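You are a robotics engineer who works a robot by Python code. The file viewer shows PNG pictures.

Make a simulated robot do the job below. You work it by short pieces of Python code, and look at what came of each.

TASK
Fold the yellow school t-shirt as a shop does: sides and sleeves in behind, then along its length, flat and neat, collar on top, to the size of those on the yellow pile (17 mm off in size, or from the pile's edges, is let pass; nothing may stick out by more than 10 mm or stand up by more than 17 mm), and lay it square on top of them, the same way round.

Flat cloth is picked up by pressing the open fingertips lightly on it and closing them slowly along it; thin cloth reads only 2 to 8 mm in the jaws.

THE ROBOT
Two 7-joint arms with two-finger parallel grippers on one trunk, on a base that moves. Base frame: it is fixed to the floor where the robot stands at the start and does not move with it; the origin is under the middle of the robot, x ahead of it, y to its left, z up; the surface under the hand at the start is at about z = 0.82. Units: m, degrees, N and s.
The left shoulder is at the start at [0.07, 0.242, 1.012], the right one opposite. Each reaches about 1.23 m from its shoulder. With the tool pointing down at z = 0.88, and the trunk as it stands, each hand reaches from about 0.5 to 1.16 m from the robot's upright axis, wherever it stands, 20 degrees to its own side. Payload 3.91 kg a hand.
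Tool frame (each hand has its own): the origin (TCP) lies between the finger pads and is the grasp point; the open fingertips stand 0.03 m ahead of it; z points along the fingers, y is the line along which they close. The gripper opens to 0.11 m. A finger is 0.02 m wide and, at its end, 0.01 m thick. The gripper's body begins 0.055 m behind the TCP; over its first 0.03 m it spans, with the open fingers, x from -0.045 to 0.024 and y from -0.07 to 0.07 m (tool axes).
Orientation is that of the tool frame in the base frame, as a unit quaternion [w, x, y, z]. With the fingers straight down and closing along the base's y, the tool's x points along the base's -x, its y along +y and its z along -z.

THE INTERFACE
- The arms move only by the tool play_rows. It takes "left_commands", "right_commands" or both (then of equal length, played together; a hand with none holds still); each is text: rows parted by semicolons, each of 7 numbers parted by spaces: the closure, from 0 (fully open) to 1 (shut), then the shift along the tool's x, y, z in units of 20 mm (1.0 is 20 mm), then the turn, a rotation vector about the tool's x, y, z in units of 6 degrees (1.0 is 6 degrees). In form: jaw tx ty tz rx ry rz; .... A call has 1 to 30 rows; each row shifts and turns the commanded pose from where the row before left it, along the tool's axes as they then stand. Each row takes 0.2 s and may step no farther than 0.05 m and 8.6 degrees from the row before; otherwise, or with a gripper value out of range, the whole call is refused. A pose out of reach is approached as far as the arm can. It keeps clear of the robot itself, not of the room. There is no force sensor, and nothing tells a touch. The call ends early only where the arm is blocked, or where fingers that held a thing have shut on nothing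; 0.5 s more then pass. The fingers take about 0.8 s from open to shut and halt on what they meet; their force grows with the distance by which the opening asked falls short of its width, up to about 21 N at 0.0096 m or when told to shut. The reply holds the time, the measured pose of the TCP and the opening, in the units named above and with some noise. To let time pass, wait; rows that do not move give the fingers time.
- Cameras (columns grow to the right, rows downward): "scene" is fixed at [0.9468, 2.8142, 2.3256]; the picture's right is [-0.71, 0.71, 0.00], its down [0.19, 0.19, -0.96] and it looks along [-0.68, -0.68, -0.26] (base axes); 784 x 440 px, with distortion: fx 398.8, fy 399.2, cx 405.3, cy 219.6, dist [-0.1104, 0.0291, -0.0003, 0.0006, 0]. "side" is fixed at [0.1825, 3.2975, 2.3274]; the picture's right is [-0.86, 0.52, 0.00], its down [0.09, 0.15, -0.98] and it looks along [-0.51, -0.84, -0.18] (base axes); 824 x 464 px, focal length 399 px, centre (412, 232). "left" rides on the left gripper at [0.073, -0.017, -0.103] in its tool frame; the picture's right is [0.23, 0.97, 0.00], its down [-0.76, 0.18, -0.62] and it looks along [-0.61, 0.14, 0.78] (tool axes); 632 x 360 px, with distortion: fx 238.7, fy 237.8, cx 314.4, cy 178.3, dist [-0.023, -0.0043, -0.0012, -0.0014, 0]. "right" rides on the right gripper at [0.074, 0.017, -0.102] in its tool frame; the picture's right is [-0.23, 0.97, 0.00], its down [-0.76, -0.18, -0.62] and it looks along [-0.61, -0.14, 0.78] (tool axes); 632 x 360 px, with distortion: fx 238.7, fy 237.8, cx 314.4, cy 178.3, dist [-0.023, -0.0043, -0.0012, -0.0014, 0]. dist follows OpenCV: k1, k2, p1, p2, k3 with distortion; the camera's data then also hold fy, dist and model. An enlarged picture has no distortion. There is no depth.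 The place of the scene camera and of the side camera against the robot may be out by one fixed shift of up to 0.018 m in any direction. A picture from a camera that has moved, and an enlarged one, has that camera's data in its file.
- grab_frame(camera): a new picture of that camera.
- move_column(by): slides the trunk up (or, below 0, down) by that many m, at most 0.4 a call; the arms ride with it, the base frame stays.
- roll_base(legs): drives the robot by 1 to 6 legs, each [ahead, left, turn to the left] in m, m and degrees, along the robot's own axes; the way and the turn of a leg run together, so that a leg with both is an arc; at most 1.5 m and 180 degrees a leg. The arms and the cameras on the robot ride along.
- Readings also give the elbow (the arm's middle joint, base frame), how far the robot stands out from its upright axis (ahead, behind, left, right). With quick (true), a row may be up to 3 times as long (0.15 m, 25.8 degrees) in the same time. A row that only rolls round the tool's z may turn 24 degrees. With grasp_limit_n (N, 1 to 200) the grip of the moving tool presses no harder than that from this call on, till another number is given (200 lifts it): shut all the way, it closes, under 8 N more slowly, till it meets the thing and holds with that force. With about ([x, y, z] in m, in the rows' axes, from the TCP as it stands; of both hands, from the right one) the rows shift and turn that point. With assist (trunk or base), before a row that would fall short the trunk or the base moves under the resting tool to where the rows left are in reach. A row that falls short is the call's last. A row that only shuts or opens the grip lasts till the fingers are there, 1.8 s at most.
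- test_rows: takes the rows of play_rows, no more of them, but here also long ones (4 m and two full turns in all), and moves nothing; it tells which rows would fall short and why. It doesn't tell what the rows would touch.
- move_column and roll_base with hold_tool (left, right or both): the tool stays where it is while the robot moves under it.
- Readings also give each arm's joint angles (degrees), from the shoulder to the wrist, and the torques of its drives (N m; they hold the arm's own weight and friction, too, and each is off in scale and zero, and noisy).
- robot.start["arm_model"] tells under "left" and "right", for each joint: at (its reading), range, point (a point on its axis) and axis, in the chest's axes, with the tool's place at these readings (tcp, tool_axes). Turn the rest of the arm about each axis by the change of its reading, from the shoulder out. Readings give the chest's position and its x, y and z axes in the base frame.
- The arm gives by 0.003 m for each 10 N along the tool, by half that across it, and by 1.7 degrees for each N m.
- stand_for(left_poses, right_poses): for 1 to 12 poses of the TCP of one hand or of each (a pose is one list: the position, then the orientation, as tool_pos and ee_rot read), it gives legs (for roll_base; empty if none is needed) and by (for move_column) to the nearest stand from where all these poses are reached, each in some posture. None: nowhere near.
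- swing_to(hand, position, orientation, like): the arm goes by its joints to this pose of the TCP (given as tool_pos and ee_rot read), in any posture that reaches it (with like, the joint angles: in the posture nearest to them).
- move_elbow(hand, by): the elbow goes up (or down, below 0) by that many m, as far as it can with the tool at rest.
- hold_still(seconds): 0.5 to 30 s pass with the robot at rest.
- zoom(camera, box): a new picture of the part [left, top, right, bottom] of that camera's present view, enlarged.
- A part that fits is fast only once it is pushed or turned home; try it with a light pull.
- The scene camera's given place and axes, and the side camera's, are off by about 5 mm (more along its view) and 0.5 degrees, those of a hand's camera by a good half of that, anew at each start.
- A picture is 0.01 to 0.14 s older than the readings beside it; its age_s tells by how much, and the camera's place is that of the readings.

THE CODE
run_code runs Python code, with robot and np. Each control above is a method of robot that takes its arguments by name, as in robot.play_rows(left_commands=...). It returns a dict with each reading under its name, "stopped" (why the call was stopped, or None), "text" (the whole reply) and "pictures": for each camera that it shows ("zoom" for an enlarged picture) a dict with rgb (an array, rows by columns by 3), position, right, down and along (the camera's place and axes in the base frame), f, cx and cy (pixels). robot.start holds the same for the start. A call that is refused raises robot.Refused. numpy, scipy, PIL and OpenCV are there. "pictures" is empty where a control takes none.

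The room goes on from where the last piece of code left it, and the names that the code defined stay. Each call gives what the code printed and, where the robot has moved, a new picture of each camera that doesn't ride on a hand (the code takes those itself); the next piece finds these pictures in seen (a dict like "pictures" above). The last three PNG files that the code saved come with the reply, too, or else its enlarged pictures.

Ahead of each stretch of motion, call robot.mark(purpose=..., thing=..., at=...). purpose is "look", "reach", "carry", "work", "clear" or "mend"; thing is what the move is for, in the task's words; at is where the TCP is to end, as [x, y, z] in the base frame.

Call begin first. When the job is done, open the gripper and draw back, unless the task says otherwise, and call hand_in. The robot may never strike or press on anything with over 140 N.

Request:
begin()

```text
The code runs in /workdir/runs/start0.
time: 0.0
left_tool_pos: [0.5828, 0.5642, 1.1148]
left_ee_rot: [0.0, 0.0, 1.0, 0.001]
left_grip_width: 0.11
left_joint angles: [158.8, 77.2, -133.4, 109.1, 109.9, -108.5, 29.7]
left_joint torques: [20.05, -26.85, 12.91, -6.52, 0.61, -0.16, -0.04]
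left_elbow: [0.147, 0.764, 1.139]
right_tool_pos: [0.7404, 0.0136, 1.1557]
right_ee_rot: [-0.001, 0.0, 1.0, 0.0]
right_grip_width: 0.11
right_joint angles: [121.0, 24.2, -95.0, 90.9, -62.0, 97.2, -112.8]
right_joint torques: [44.57, -0.2, 17.27, -5.46, 0.07, -0.24, 0.2]
right_elbow: [0.507, -0.431, 1.271]
trunk travel left (down, up): [-0.457, 0.483]
robot x, y, heading: [-0.0003, 0.0018, 0.0]
stands out: [0.8, 0.27, 0.85, 0.51]
chest position: [0.0098, 0.0019, 1.0116]
chest axes: [[1.0, -0.0001, -0.0097], [0.0001, 1.0, -0.0019], [0.0097, 0.0019, 1.0]]
at 0 s; pictures: scene, side
```

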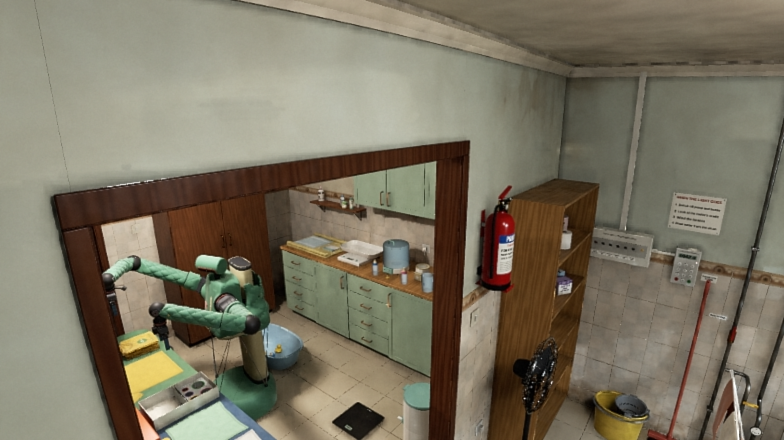

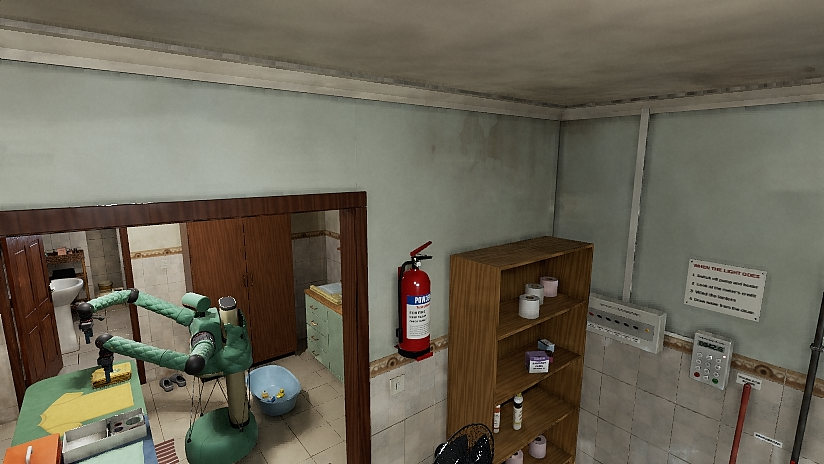

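```python
from PIL import Image
def save(p,name,scale=1):
    im=Image.fromarray(np.asarray(p['rgb']).astype(np.uint8))
    if scale!=1: im=im.resize((int(im.width*scale),int(im.height*scale)),Image.LANCZOS)
    im.save(name)
print(robot.start.keys())
print(robot.start['arm_model'])
L0=robot.grab_frame(camera='left')['pictures']['left']
R0=robot.grab_frame(camera='right')['pictures']['right']
print({k:v for k,v in R0.items() if k!='rgb'})
z=robot.zoom(camera='side',box=[0,340,190,464])['pictures']['zoom']
print({k:v for k,v in z.items() if k!='rgb'}, z['rgb'].shape)
save(L0,'L0.png',2);save(R0,'R0.png',2);save(z,'z.png')
Zside0=z
```

```text
dict_keys(['stopped', 'text', 'time', 'left_tool_pos', 'left_ee_rot', 'left_grip_width', 'left_joint angles', 'left_joint torques', 'left_elbow', 'right_tool_pos', 'right_ee_rot', 'right_grip_width', 'right_joint angles', 'right_joint torques', 'right_elbow', 'trunk travel left (down, up)', 'robot x, y, heading', 'stands out', 'chest position', 'chest axes', 'pictures', 'arm_model'])
{'left': {'at': [158.84, 77.23, -133.44, 109.05, 109.91, -108.46, 29.68], 'range': [[-66.0, 170.0], [-23.0, 147.0], [-147.0, 147.0], [2.0, 144.0], [-164.0, 164.0], [-115.0, 115.0], [-172.0, 172.0]], 'point': [[0.0602, 0.154, 0.0014], [0.0602, 0.2406, 0.0016], [0.0728, 0.3987, 0.0354], [0.1354, 0.7618, 0.13], [0.2797, 0.7189, 0.195], [0.5576, 0.5591, 0.3068], [0.5586, 0.5594, 0.2518]], 'axis': [[0.0, -1.0, -0.0019], [-0.936, -0.0007, 0.352], [-0.0778, -0.9749, -0.2087], [0.4436, 0.1536, -0.883], [-0.8186, 0.4707, -0.3293], [-0.4943, -0.8692, -0.0138], [-0.0185, -0.0053, 0.9998]], 'slides': [False, False, False, False, False, False, False], 'tcp': [0.5611, 0.5601, 0.1169], 'tool_axes': [[-0.9998, -0.0008, -0.0185], [-0.0009, 1.0, 0.0053], [0.0185, 0.0053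, -0.9998]]}, 'right': {'at': [121.02, 24.22, -94.97, 90.89, -61.98, 97.17, -112.78], 'range': [[-66.0, 170.0], [-23.0, 147.0], [-147.0, 147.0], [2.0, 144.0], [-164.0, 164.0], [-115.0, 115.0], [-172.0, 172.0]], 'point': [[0.0602, -0.1578, 0.0008], [0.0602, -0.2444, 0.0006], [0.1863, -0.3111, 0.078], [0.495, -0.4331, 0.2637], [0.585, -0.3017, 0.3029], [0.7145, 0.0087, 0.3486], [0.7155, 0.0089, 0.2936]], 'axis': [[0.0, -1.0, -0.0019], [0.5235, 0.0016, -0.852], [0.777, -0.4112, 0.4767], [-0.4913, 0.0773, 0.8675], [0.3815, 0.9145, 0.1345], [-0.922, 0.3868, -0.0152], [0.0177, 0.0031, -0.9998]], 'slides': [False, False, False, False, False, False, False], 'tcp': [0.7179, 0.0093, 0.1586], 'tool_axes': [[-0.9998, -0.0004, -0.0178], [-0.0004, 1.0, 0.0031], [0.0177, 0.0031, -0.9998]]}}
{'position': array([0.6677, 0.0307, 1.2592]), 'right': array([ 0.228 ,  0.9736, -0.0011]), 'down': array([ 0.7631, -0.1781,  0.6213]), 'along': array([ 0.6047, -0.1425, -0.7836]), 'f': 238.7, 'cx': 314.4, 'cy': 178.3, 'fy': 237.8, 'dist': array([-0.023 , -0.0043, -0.0012, -0.0014,  0.    ]), 'model': 'radial', 'age_s': 0.043}
{'position': array([0.1825, 3.2975, 2.3274]), 'right': array([-0.8554,  0.518 ,  0.    ]), 'down': array([ 0.0938,  0.1549, -0.9835]), 'along': array([-0.5094, -0.8412, -0.1811]), 'f': 1492.7, 'cx': 1541.7, 'cy': -404.1, 'age_s': 0.118} (464, 824, 3)
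at 0 s; pictures: L0.png, R0.png, z.png
```

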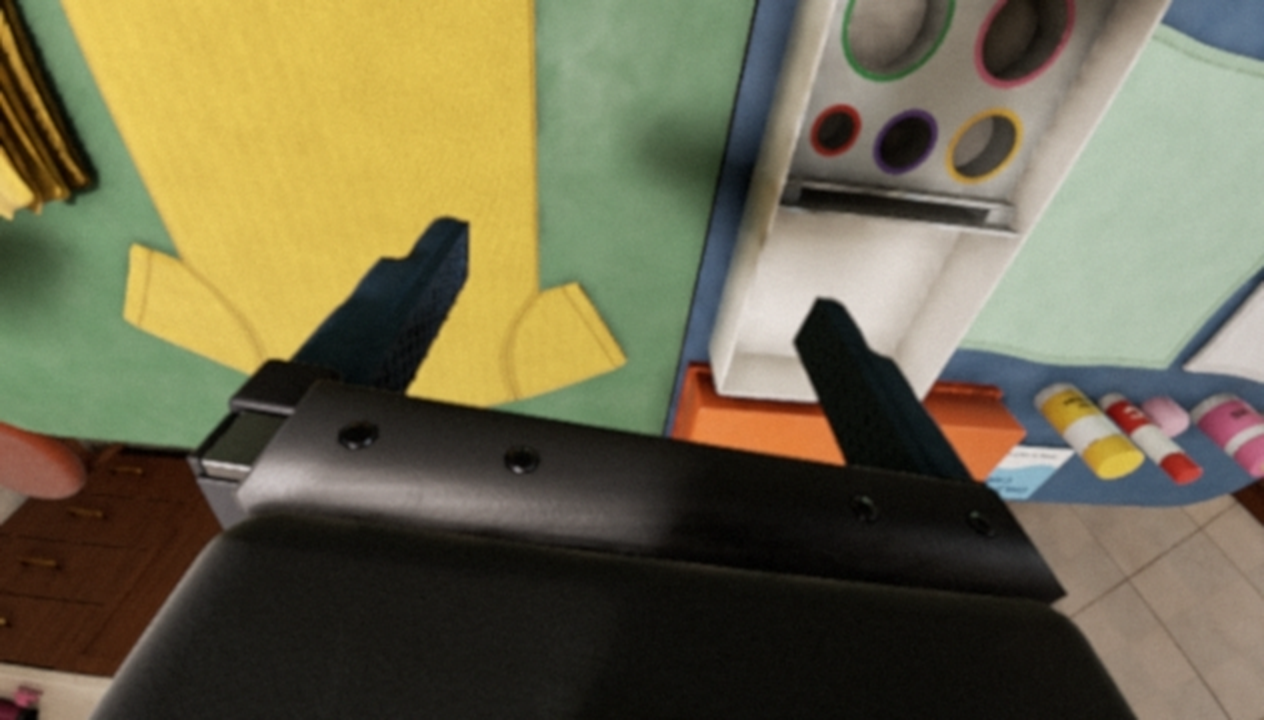

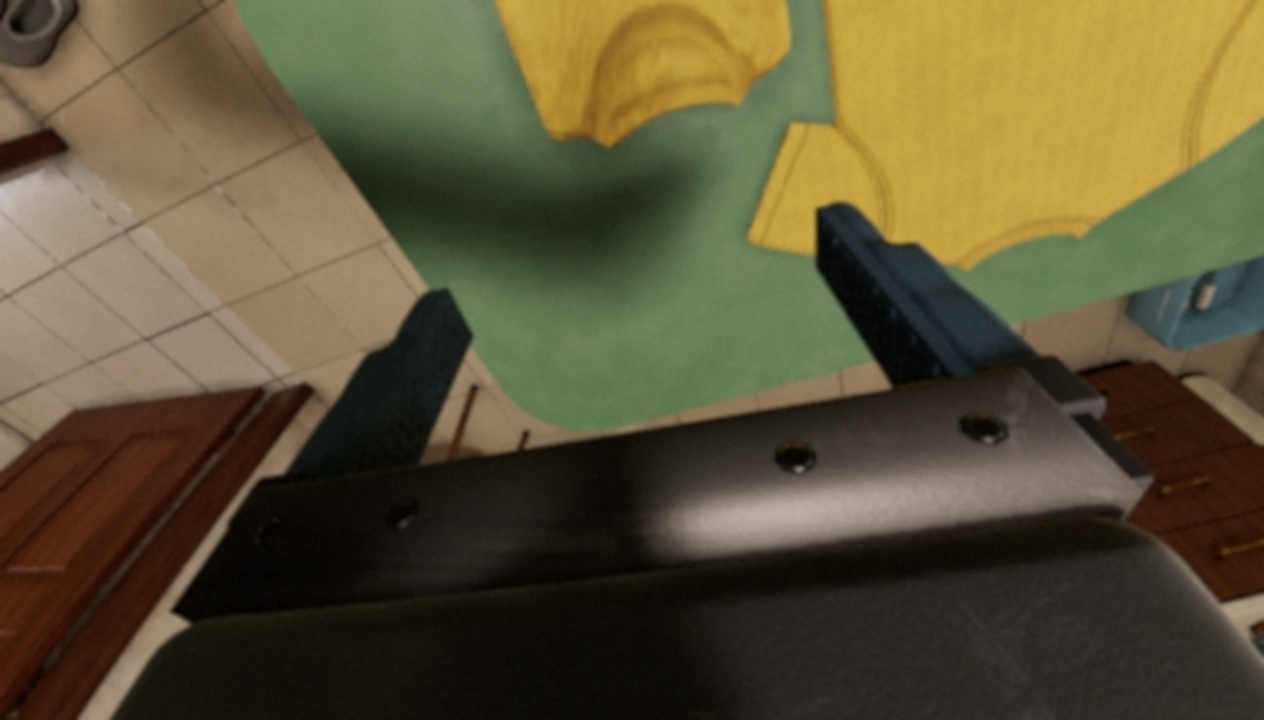

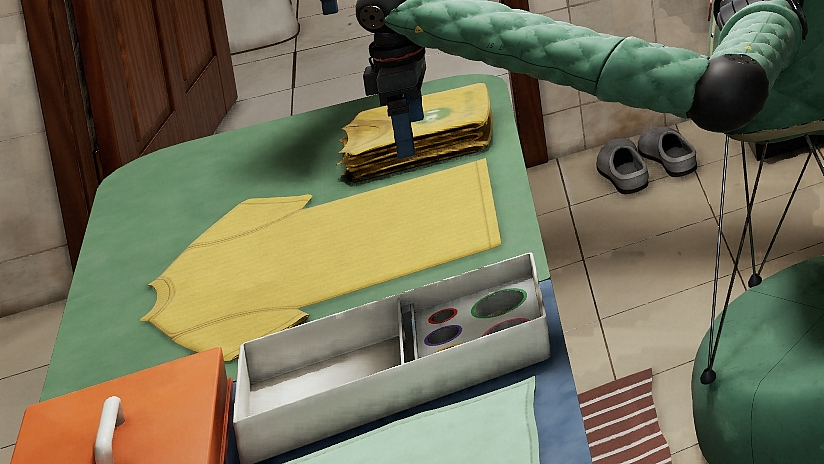

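```python
Zs1=robot.zoom(camera='side',box=[20,355,150,440])['pictures']['zoom']
Zs2=robot.zoom(camera='side',box=[80,352,145,398])['pictures']['zoom']
Zc1=robot.zoom(camera='scene',box=[105,320,215,410])['pictures']['zoom']
save(Zs1,'a.png',1.5);save(Zs2,'b.png',1.5);save(Zc1,'c.png',1.5)
for z in (Zs1,Zs2,Zc1): print({k:v for k,v in z.items() if k!='rgb'}, z['rgb'].shape)
```

```text
{'position': array([0.1825, 3.2975, 2.3274]), 'right': array([-0.8554,  0.518 ,  0.    ]), 'down': array([ 0.0938,  0.1549, -0.9835]), 'along': array([-0.5094, -0.8412, -0.1811]), 'f': 2177.6, 'cx': 2197.0, 'cy': -671.4, 'age_s': 0.118} (464, 824, 3)
{'position': array([0.1825, 3.2975, 2.3274]), 'right': array([-0.8554,  0.518 ,  0.    ]), 'down': array([ 0.0938,  0.1549, -0.9835]), 'along': array([-0.5094, -0.8412, -0.1811]), 'f': 4023.8, 'cx': 3433.0, 'cy': -1210.4, 'age_s': 0.118} (464, 824, 3)
{'position': array([0.9468, 2.8142, 2.3256]), 'right': array([-0.7075,  0.7067,  0.    ]), 'down': array([ 0.186 ,  0.1862, -0.9648]), 'along': array([-0.6818, -0.6826, -0.2631]), 'f': 1716.6, 'cx': 1517.7, 'cy': -446.3, 'age_s': 0.115} (443, 784, 3)
at 0 s; pictures: a.png, b.png, c.png
```

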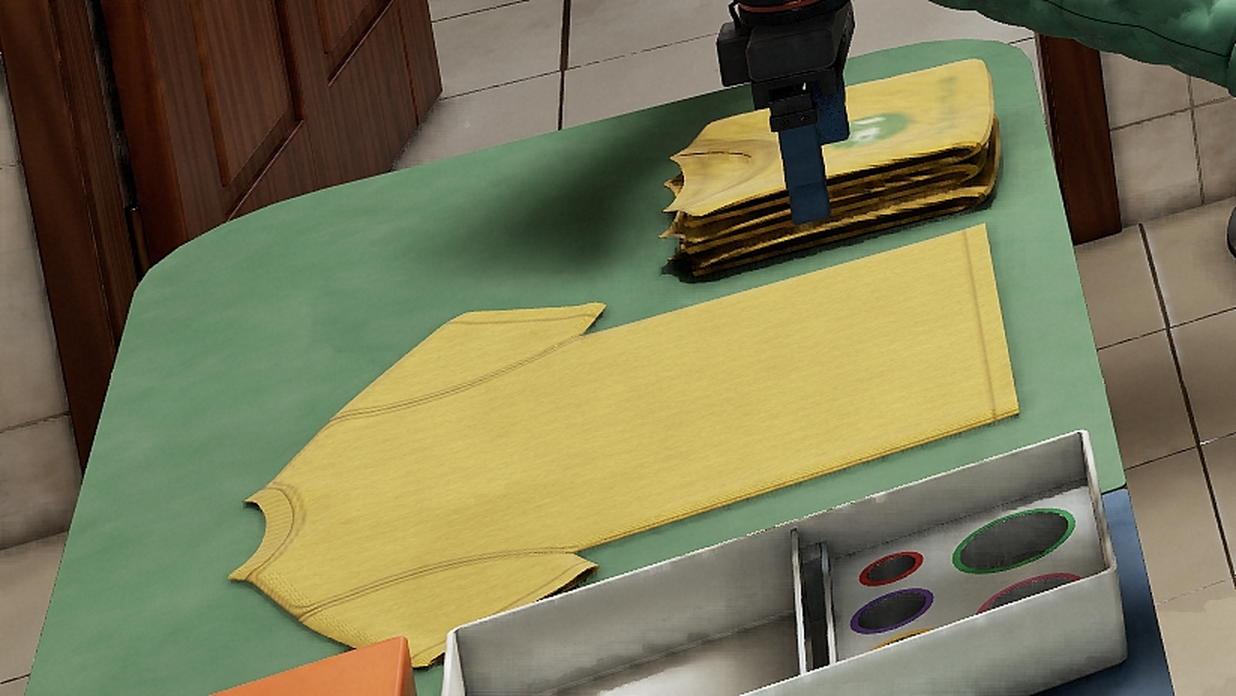

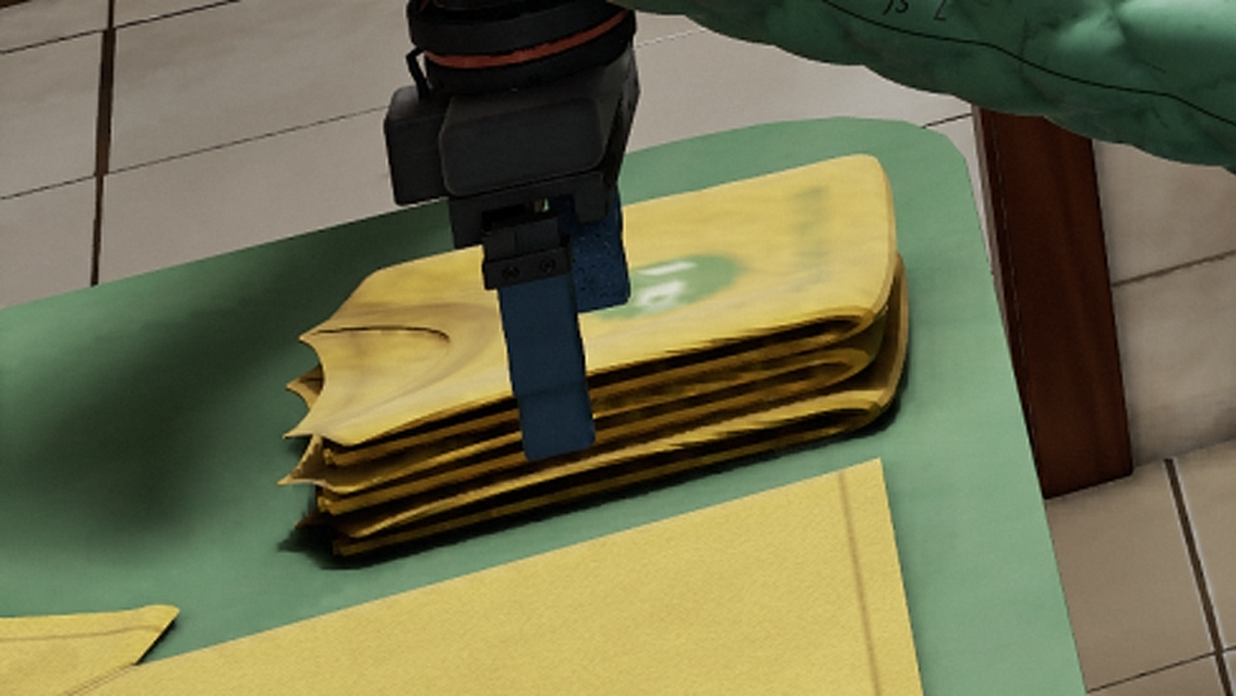

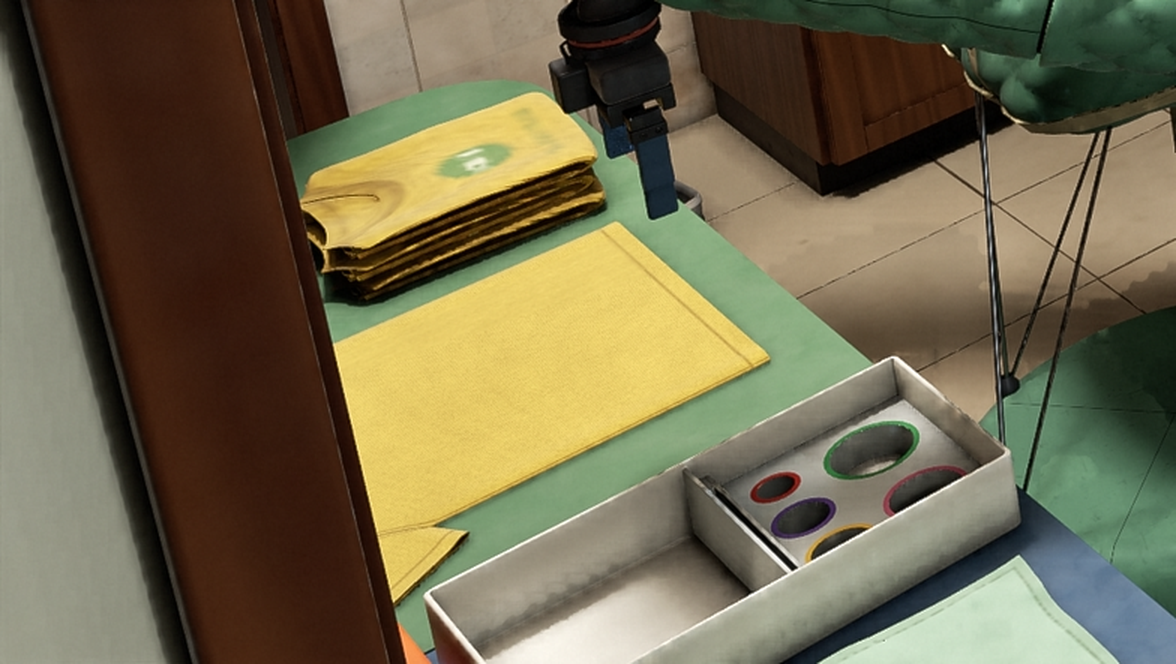

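```python
import cv2
def proj(p,P):
    P=np.asarray(P,float); d=P-p['position']
    X=d@p['right'];Y=d@p['down'];Z=d@p['along']
    x=X/Z;y=Y/Z
    if 'dist' in p and p['dist'] is not None:
        k1,k2,p1,p2,k3=p['dist']; r2=x*x+y*y
        rad=1+k1*r2+k2*r2*r2+k3*r2**3
        bad=(r2>4)
        x,y=x*rad+2*p1*x*y+p2*(r2+2*x*x), y*rad+p1*(r2+2*y*y)+2*p2*x*y
        x=np.where(bad,1e3,x)
    u=p['f']*x+p['cx'];v=p.get('fy',p['f'])*y+p['cy']
    u=np.where(Z>0,u,-1e4)
    return np.stack([u,v],-1)
def ray(p,u,v):
    x=(u-p['cx'])/p['f'];y=(v-p['cy'])/p.get('fy',p['f'])
    if 'dist' in p and p['dist'] is not None:
        K=np.eye(3)
        q=cv2.undistortPointsIter(np.array([[[x,y]]],float),K,np.array(p['dist'],float),None,None,(3,50,1e-10))[0,0]
        x,y=q
    d=p['along']+x*p['right']+y*p['down']
    return p['position'],d/np.linalg.norm(d)
def onz(p,u,v,z):
    o,d=ray(p,u,v); return o+d*(z-o[2])/d[2]
def tri(obs):
    A=np.zeros((3,3));b=np.zeros(3);rs=[]
    for p,u,v in obs:
        o,d=ray(p,u,v);M=np.eye(3)-np.outer(d,d);w=1/max(np.linalg.norm(o-[.7,.2,.82]),.3)**0.5;A+=w*M;b+=w*M@o;rs.append((o,M))
    X=np.linalg.solve(A,b)
    return X,[round(float(np.linalg.norm(M@(X-o))),4) for o,M in rs]
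def ortho(p,z,xr=(0.35,1.2),yr=(-0.3,0.7),res=0.001,grid=0.05):
    # up = +x, left = +y
    xs=np.arange(xr[1],xr[0],-res);ys=np.arange(yr[1],yr[0],-res)
    X,Y=np.meshgrid(xs,ys,indexing='ij')
    uv=proj(p,np.stack([X,Y,np.full_like(X,z)],-1)).astype(np.float32)
    im=cv2.remap(np.ascontiguousarray(p['rgb']).astype(np.uint8),uv[...,0],uv[...,1],cv2.INTER_CUBIC)
    if grid:
        ov=im.copy()
        for x in np.arange(np.ceil(xr[0]/grid)*grid,xr[1],grid):
            r=int(round((xr[1]-x)/res));cv2.line(ov,(0,r),(im.shape[1],r),(255,255,255),1)
        for y in np.arange(np.ceil(yr[0]/grid)*grid,yr[1],grid):
            c=int(round((yr[1]-y)/res));cv2.line(ov,(c,0),(c,im.shape[0]),(255,255,255),1)
        im=cv2.addWeighted(ov,0.3,im,0.7,0)
        for x in np.arange(np.ceil(xr[0]/grid)*grid,xr[1],grid):
            r=int(round((xr[1]-x)/res));cv2.putText(im,'%.2f'%x,(2,r-2),0,0.4,(255,0,0),1)
        for y in np.arange(np.ceil(yr[0]/grid)*grid,yr[1],grid):
            c=int(round((yr[1]-y)/res));cv2.putText(im,'%.2f'%y,(c+2,12),0,0.4,(255,0,0),1)
    return im
def sv(im,n): Image.fromarray(im).save(n)
sv(ortho(Zs1,0.82),'a.png');sv(ortho(L0,0.82),'b.png');sv(ortho(R0,0.82),'c.png')
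```

```text
at 0 s; pictures: a.png, b.png, c.png
```

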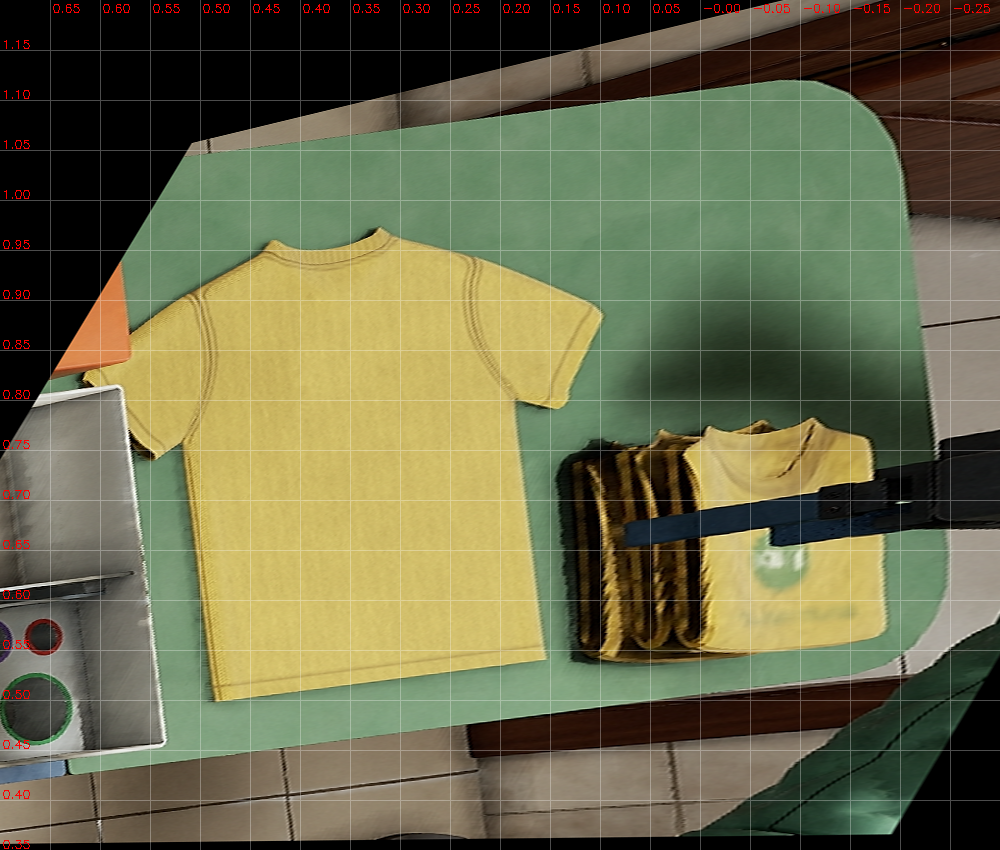

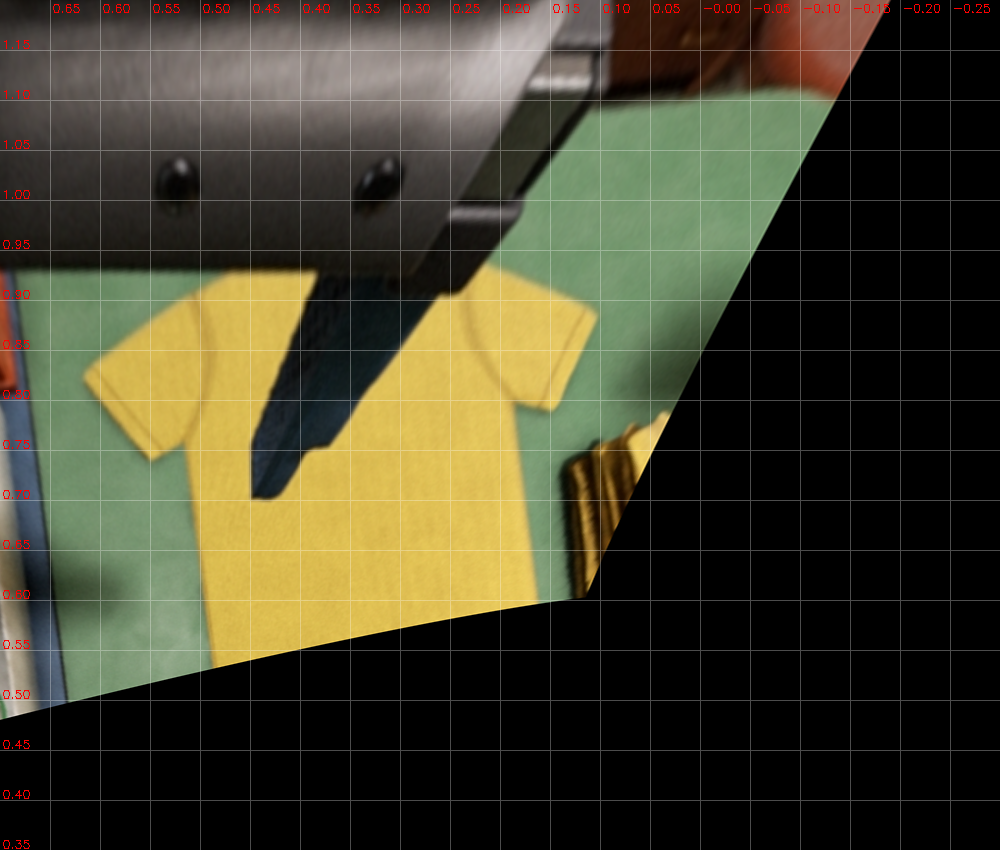

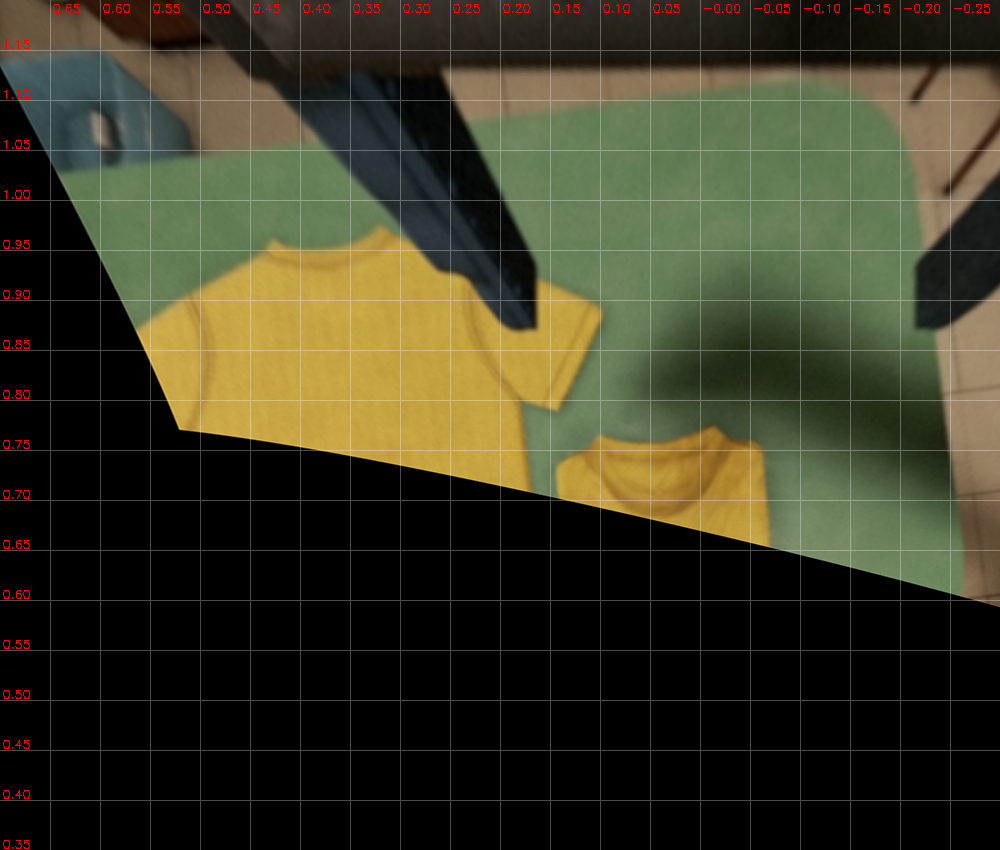

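```python
Zr1=robot.zoom(camera='right',box=[230,0,430,113])['pictures']['zoom']
Zc2=robot.zoom(camera='scene',box=[112,326,172,364])['pictures']['zoom']
save(Zr1,'a.png',2);save(Zc2,'b.png',1.5);save(Zs2,'c.png',2)
for z in (Zr1,Zc2): print({k:v for k,v in z.items() if k!='rgb'}, z['rgb'].shape)
```

```text
{'position': array([0.6677, 0.0307, 1.2592]), 'right': array([ 0.228 ,  0.9736, -0.0011]), 'down': array([ 0.7631, -0.1781,  0.6213]), 'along': array([ 0.6047, -0.1425, -0.7836]), 'f': 729.0, 'cx': 265.5, 'cy': 557.8, 'age_s': 0.043} (357, 632, 3)
{'position': array([0.9468, 2.8142, 2.3256]), 'right': array([-0.7075,  0.7067,  0.    ]), 'down': array([ 0.186 ,  0.1862, -0.9648]), 'along': array([-0.6818, -0.6826, -0.2631]), 'f': 4037.2, 'cx': 3225.4, 'cy': -1127.1, 'age_s': 0.115} (443, 784, 3)
at 0 s; pictures: a.png, b.png, c.png
```

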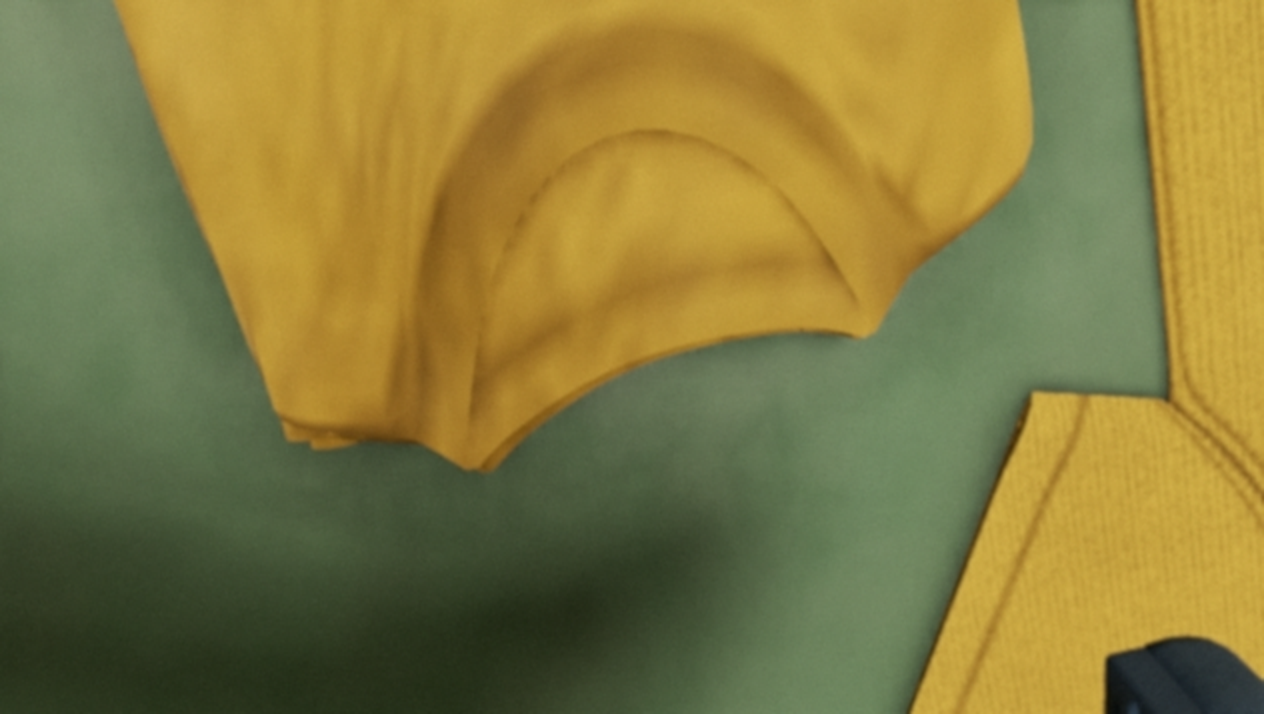

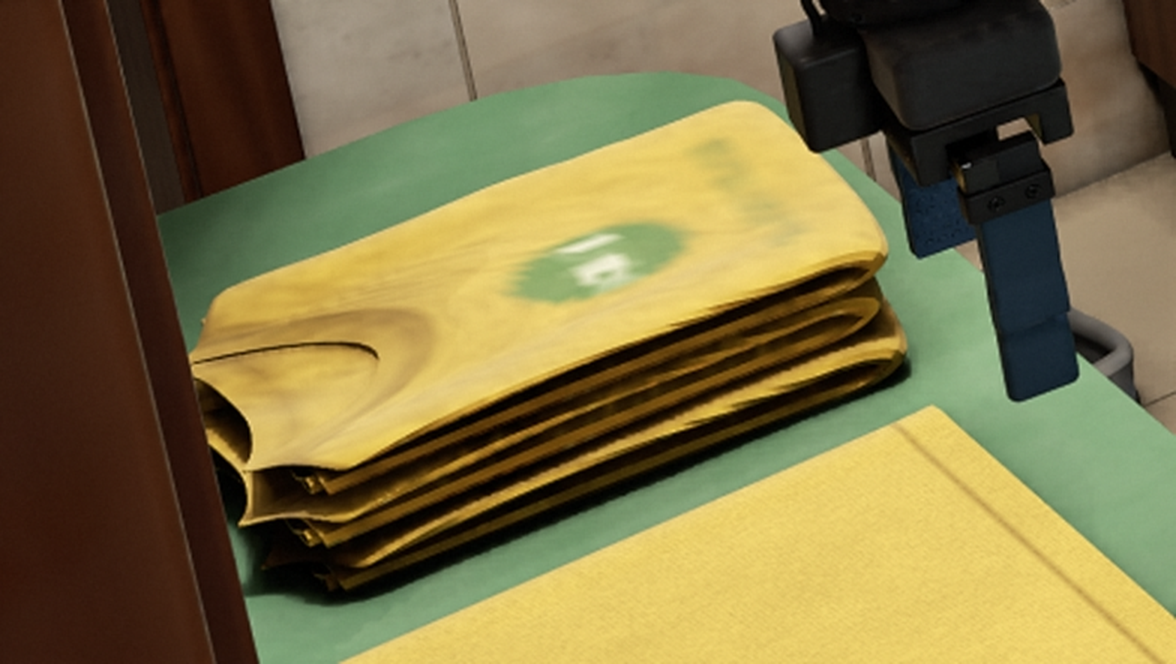

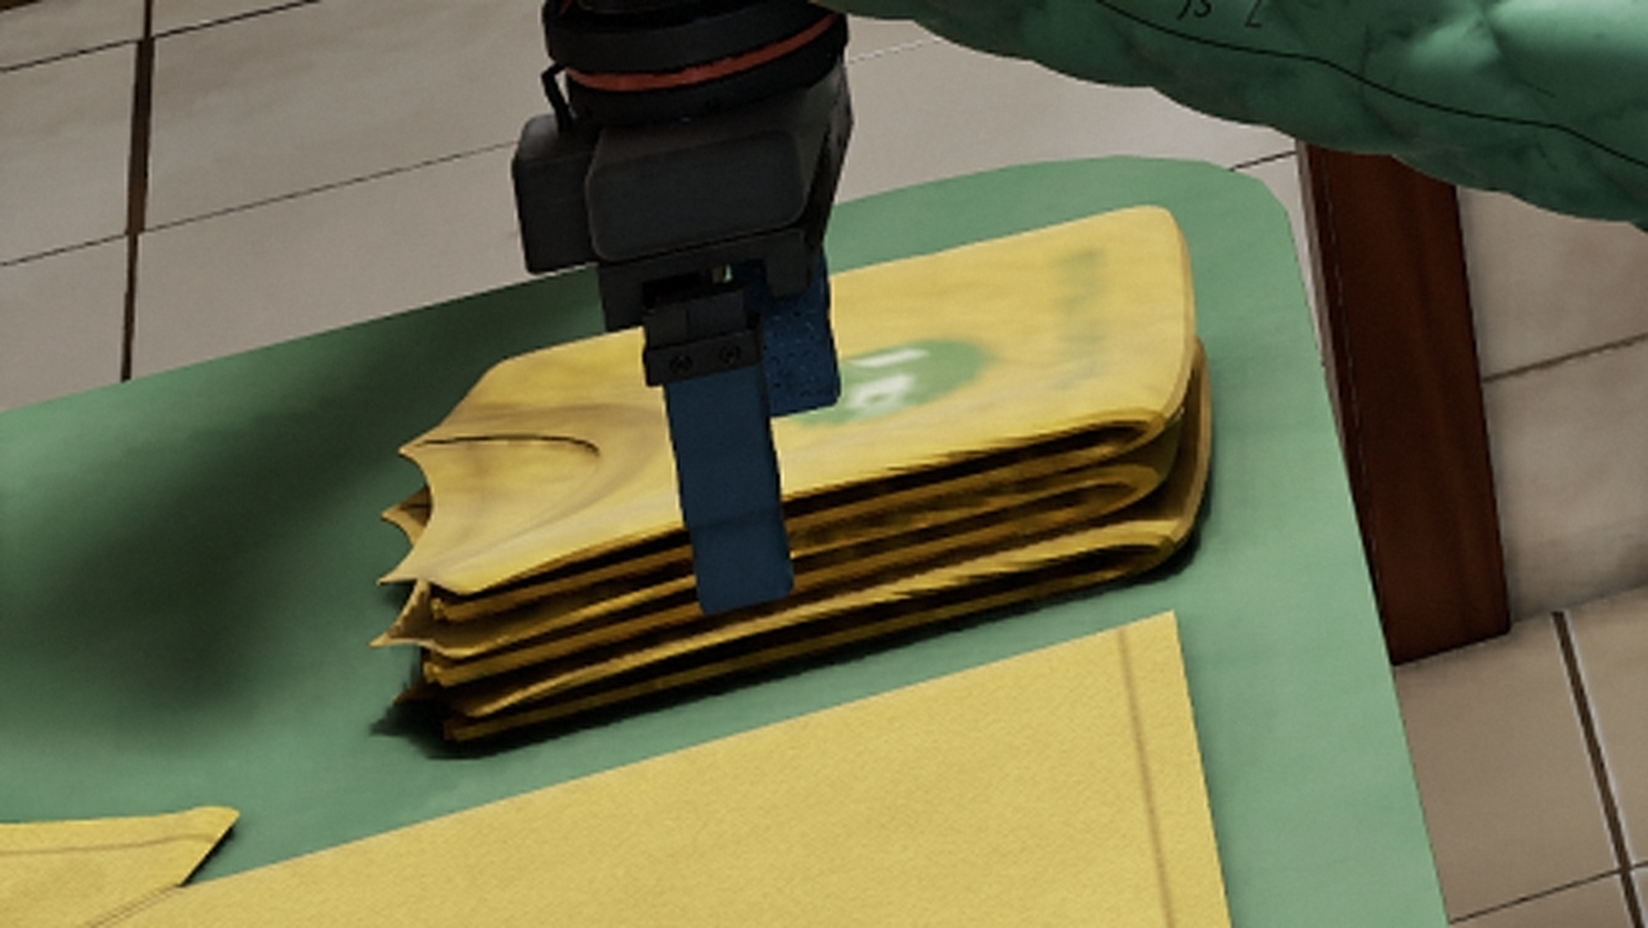

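```python
print('collar R tip',tri([(Zr1,482/2,471/2),(Zs2,399/2,451/2)]))
print('collar L tip',tri([(Zr1,866/2,337/2),(Zs2,379/2,582/2),(Zc2,246/1.5,470/1.5)]))
print('neck front',tri([(Zr1,650/2,130/2),(Zs2,598/2,453/2),(Zc2,378/1.5,356/1.5)]))
print('sleeve corner',tri([(Zr1,1033/2,393/2),(Zs2,238/2,814/2)]))
print('armpit',tri([(Zr1,1170/2,400/2),(Zs2,183/2,886/2)]))
print('hem corner',tri([(Zc2,932/1.5,405/1.5),(Zs2,1172/2,611/2)]))
print(onz(Zc2,932/1.5,405/1.5,.822),onz(Zs2,1172/2,611/2,.822))
```

```text
collar R tip (array([ 0.76400825, -0.0051746 ,  0.86581603]), [0.0002, 0.0006])
collar L tip (array([0.75539776, 0.09072853, 0.87635638]), [0.0021, 0.0113, 0.0127])
neck front (array([0.70306213, 0.04799129, 0.88429705]), [0.002, 0.0104, 0.0121])
sleeve corner (array([0.79082493, 0.14391611, 0.81936888]), [0.0003, 0.0007])
armpit (array([0.80123169, 0.18133815, 0.81762495]), [0.0003, 0.0008])
hem corner (array([0.5429514 , 0.10834212, 0.80942725]), [0.011, 0.0118])
[0.54108026 0.1091239  0.822     ] [0.54046454 0.16084882 0.822     ]
at 0 s; pictures: none, as the robot has not moved
```

```python
Zl1=robot.zoom(camera='left',box=[0,0,360,205])['pictures']['zoom']
Zr2=robot.zoom(camera='right',box=[350,0,632,160])['pictures']['zoom']
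Zs3=robot.zoom(camera='side',box=[30,385,100,430])['pictures']['zoom']
save(Zl1,'a.png',2);save(Zr2,'b.png',2);save(Zs3,'c.png',1.5)
```

```text
at 0 s; pictures: a.png, b.png, c.png
```

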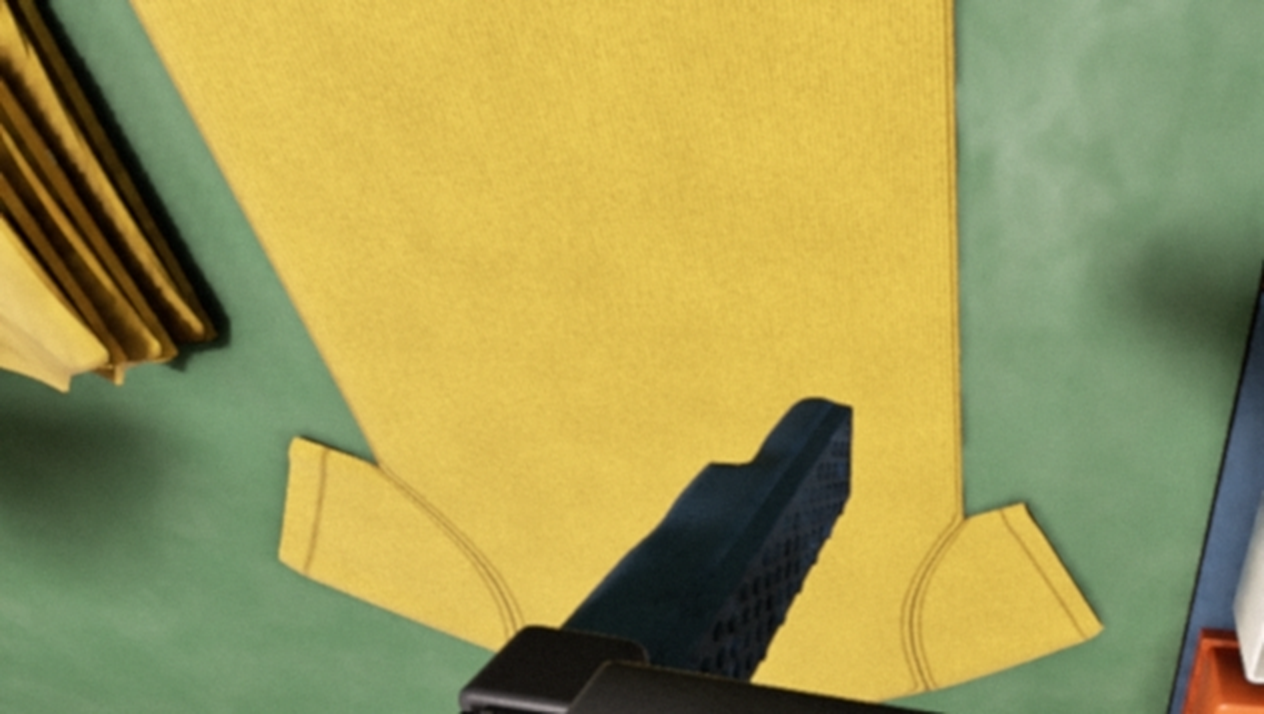

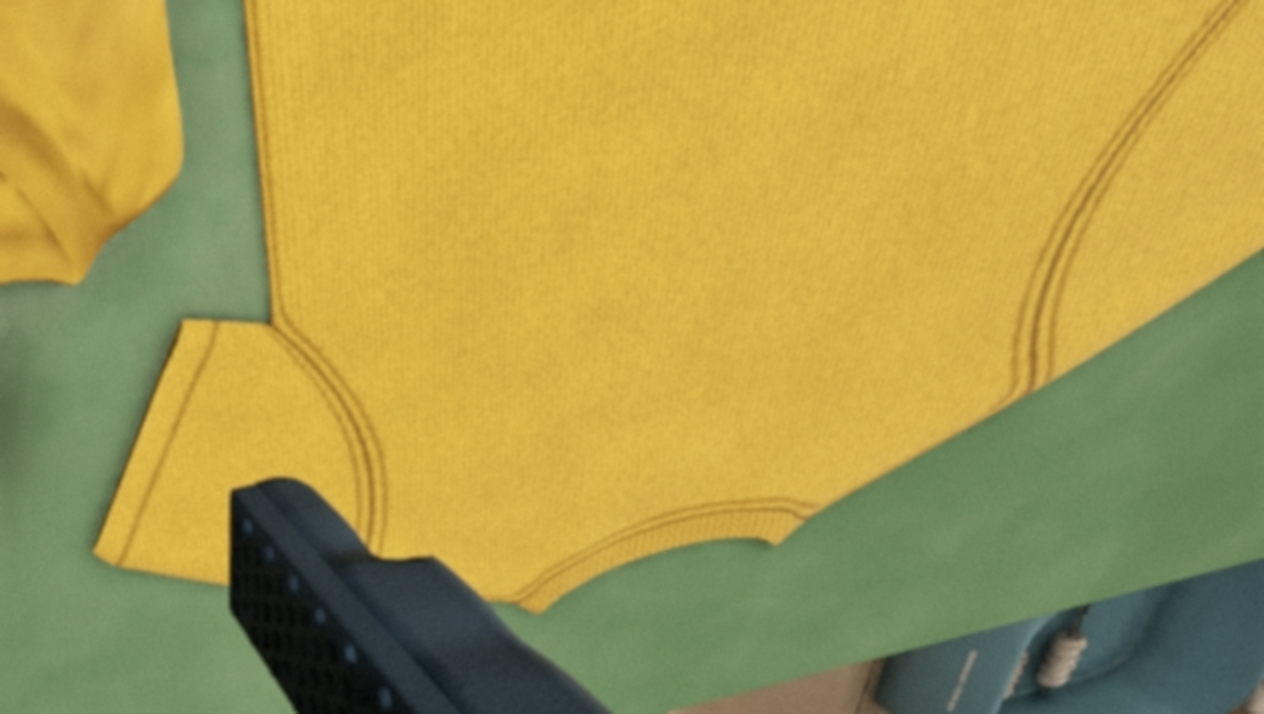

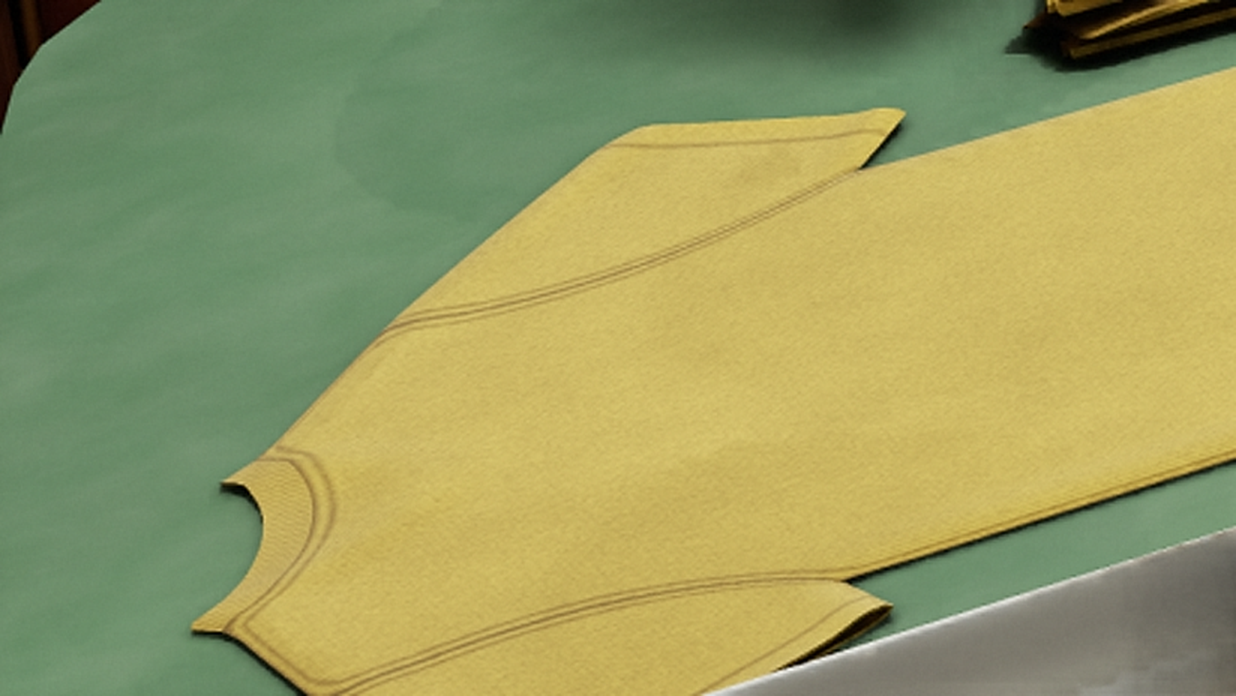

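```python
pts={
'Rsl_low':[(Zl1,294/2,437/2),(Zr2,182/2,320/2),(Zs3,905/1.5,112/1.5)],
'Rsl_up':[(Zl1,279/2,559/2),(Zr2,93/2,551/2),(Zs3,642/1.5,126/1.5)],
'Rpit':[(Zl1,378/2,465/2),(Zr2,272/2,325/2),(Zs3,860/1.5,169/1.5)],
'Lpit':[(Zl1,963/2,519/2),(Zs3,848/1.5,578/1.5)],
'Lsl_low':[(Zl1,1025/2,503/2),(Zs3,892/1.5,605/1.5)],
'Lsh':[(Zl1,924/2,690/2),(Zr2,1032/2,392/2)],
'colR':[(Zr2,540/2,613/2),(Zs3,221/1.5,483/1.5)],
'colL':[(Zr2,776/2,545/2),(Zs3,192/1.5,629/1.5)],
}
LM={}
for k,o in pts.items():
    X,e=tri(o);LM[k]=X;print(k,X.round(4),e,[onz(p,u,v,.823)[:2].round(4) for p,u,v in o])
print('Lsl_up',onz(Zl1,1103/2,630/2,.823))
print('Rsh',onz(Zs3,388/1.5,329/1.5,.823))
print('hemR',onz(Zs1,985/1.5,223/1.5,.823),'hemL',onz(Zs1,1018/1.5,413/1.5,.823))
print('scene hemR',onz(Zc1,617/1.5,221/1.5,.823),'hemL',onz(Zc1,769/1.5,360/1.5,.823),'Lsl_low',onz(Zc1,468/1.5,532/1.5,.823),'Lpit',onz(Zc1,436/1.5,526/1.5,.823))
```

```text
Rsl_low [0.7913 0.1442 0.8181] [0.0011, 0.0007, 0.0019] [array([0.7882, 0.1503]), array([0.7893, 0.1424]), array([0.7898, 0.15  ])]
Rsl_up [0.8876 0.0987 0.8175] [0.0016, 0.0012, 0.0037] [array([0.8814, 0.1072]), array([0.8862, 0.0975]), array([0.8828, 0.1056])]
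Rpit [0.8018 0.1823 0.8162] [0.0008, 0.0004, 0.0018] [array([0.7966, 0.1896]), array([0.8001, 0.1797]), array([0.7986, 0.1928])]
Lpit [0.7581 0.5175 0.8197] [0.0007, 0.0017] [array([0.7569, 0.5176]), array([0.7551, 0.5254])]
Lsl_low [0.7384 0.552  0.822 ] [0.0001, 0.0002] [array([0.7377, 0.552 ]), array([0.7383, 0.5537])]
Lsh [0.9036 0.5067 0.8244] [0.0008, 0.0007] [array([0.9039, 0.5064]), array([0.9051, 0.5089])]
colR [0.9745 0.3212 0.8199] [0.0006, 0.0015] [array([0.973 , 0.3194]), array([0.9712, 0.329 ])]
colL [0.9613 0.4277 0.8191] [0.0006, 0.0015] [array([0.9593, 0.4244]), array([0.9576, 0.4367])]
Lsl_up [0.8213699  0.61854485 0.823     ]
Rsh [0.94007674 0.23472006 0.823     ]
hemR [0.53984567 0.16234531 0.823     ] hemL [0.4983861  0.49221075 0.823     ]
scene hemR [0.54017911 0.11067714 0.823     ] hemL [0.49935081 0.44758324 0.823     ] Lsl_low [0.74018153 0.51358748 0.823     ] Lpit [0.75719346 0.48683624 0.823     ]
at 0 s; pictures: none, as the robot has not moved
```

```python
from scipy.spatial.transform import Rotation as Rot
from scipy.optimize import least_squares
def fix(p,c):
    q=dict(p);R=Rot.from_rotvec(c[:3]).as_matrix()
    for k in('right','down','along'):q[k]=R@p[k]
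    q['position']=p['position']+c[3:6];return q
def calib(obs):
    def f(c):
        r=[]
        for p,u,v,X in obs:
            r+=list((proj(fix(p,c),X)-[u,v])/p['f']*3.3/0.0015)
        return np.r_[r,c[:3]/0.009,c[3:]/0.012]
    s=least_squares(f,np.zeros(6),x_scale=0.01);return s.x,s.fun[:-6].round(1)
ZC=0.819
for k in LM: LM[k][2]=ZC
obs=[(pts[k][-1][0],pts[k][-1][1],pts[k][-1][2],LM[k]) for k in LM if k!='Lsh']
cS,r=calib(obs);print(cS,r)
hemR=onz(fix(Zs1,cS),985/1.5,223/1.5,ZC);hemL=onz(fix(Zs1,cS),1018/1.5,413/1.5,ZC);print(hemR,hemL)
cC,r=calib([(Zc1,617/1.5,221/1.5,hemR),(Zc1,769/1.5,360/1.5,hemL),(Zc1,468/1.5,532/1.5,LM['Lsl_low']),(Zc1,436/1.5,526/1.5,LM['Lpit'])]);print(cC,r)
S2=fix(Zs2,cS);C2=fix(Zc2,cC)
print('collar R tip',tri([(Zr1,482/2,471/2),(S2,399/2,451/2)]))
print('collar L tip',tri([(Zr1,866/2,337/2),(S2,379/2,582/2),(C2,246/1.5,470/1.5),(Zl1,68/2,391/2)]))
print('neck front',tri([(Zr1,650/2,130/2),(S2,598/2,453/2),(C2,378/1.5,356/1.5)]))
print('sh L',tri([(Zr1,1028/2,170/2),(S2,470/2,592/2),(C2,345/1.5,470/1.5),(Zl1,107/2,362/2)]))
print('sh R',tri([(Zr1,277/2,412/2),(S2,497/2,362/2),(C2,215/1.5,297/1.5)]))
print('fold L',tri([(S2,1165/2,415/2),(C2,884/1.5,252/1.5)]))
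print('fold R',tri([(S2,1160/2,207/2),(C2,748/1.5,101/1.5)]))
print('tray near corner',tri([(fix(Zs1,cS),1087/1.5,431/1.5),(fix(Zc1,cC),893/1.5,357/1.5)]))
print('tray far corner',tri([(fix(Zs1,cS),450/1.5,630/1.5),(fix(Zc1,cC),426/1.5,594/1.5),(L0,722/2,397/2)]))
kw=dict(xr=(0.5,0.82),yr=(-0.1,0.2),res=0.0005,grid=0.02)
sv(np.hstack([ortho(S2,0.876,**kw),ortho(C2,0.876,**kw),ortho(Zr1,0.872,**kw)]),'a.png')
```

```text
[-0.00022666 -0.0034166   0.00197835 -0.01067874  0.00372934 -0.00116242] [ 1.2  0.4 -1.7  0.9  0.  -1.2 -1.  -0.7  1.3  1.6  0.3 -0.1 -0.1 -0.9]
[0.54168064 0.15646122 0.819     ] [0.49938729 0.48770236 0.819     ]
[ 0.00751788 -0.00636785 -0.00163785 -0.00736729  0.012702    0.00747452] [-0.4  0.5  1.4  0.   2.3  1.1 -3.1 -1.7]
collar R tip (array([ 0.76458949, -0.0052153 ,  0.86515195]), [0.0002, 0.0005])
collar L tip (array([0.75709079, 0.09388213, 0.8633826 ]), [0.001, 0.0016, 0.0014, 0.0015])
neck front (array([0.703218  , 0.04919551, 0.87105253]), [0.0009, 0.0019, 0.0021])
sh L (array([0.73006708, 0.13105117, 0.87092322]), [0.0012, 0.0015, 0.0011, 0.0021])
sh R (array([ 0.74080124, -0.05110811,  0.86794159]), [0.002, 0.0031, 0.0026])
fold L (array([0.54145488, 0.11131954, 0.86941753]), [0.0005, 0.0005])
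fold R (array([ 0.55381057, -0.0556926 ,  0.87198852]), [0.0, 0.0])
tray near corner (array([0.44184404, 0.6526108 , 0.8800781 ]), [0.0005, 0.0004])
tray far corner (array([0.7885549 , 0.70387513, 0.88880995]), [0.0024, 0.0035, 0.0024])
at 0 s; pictures: a.png
```

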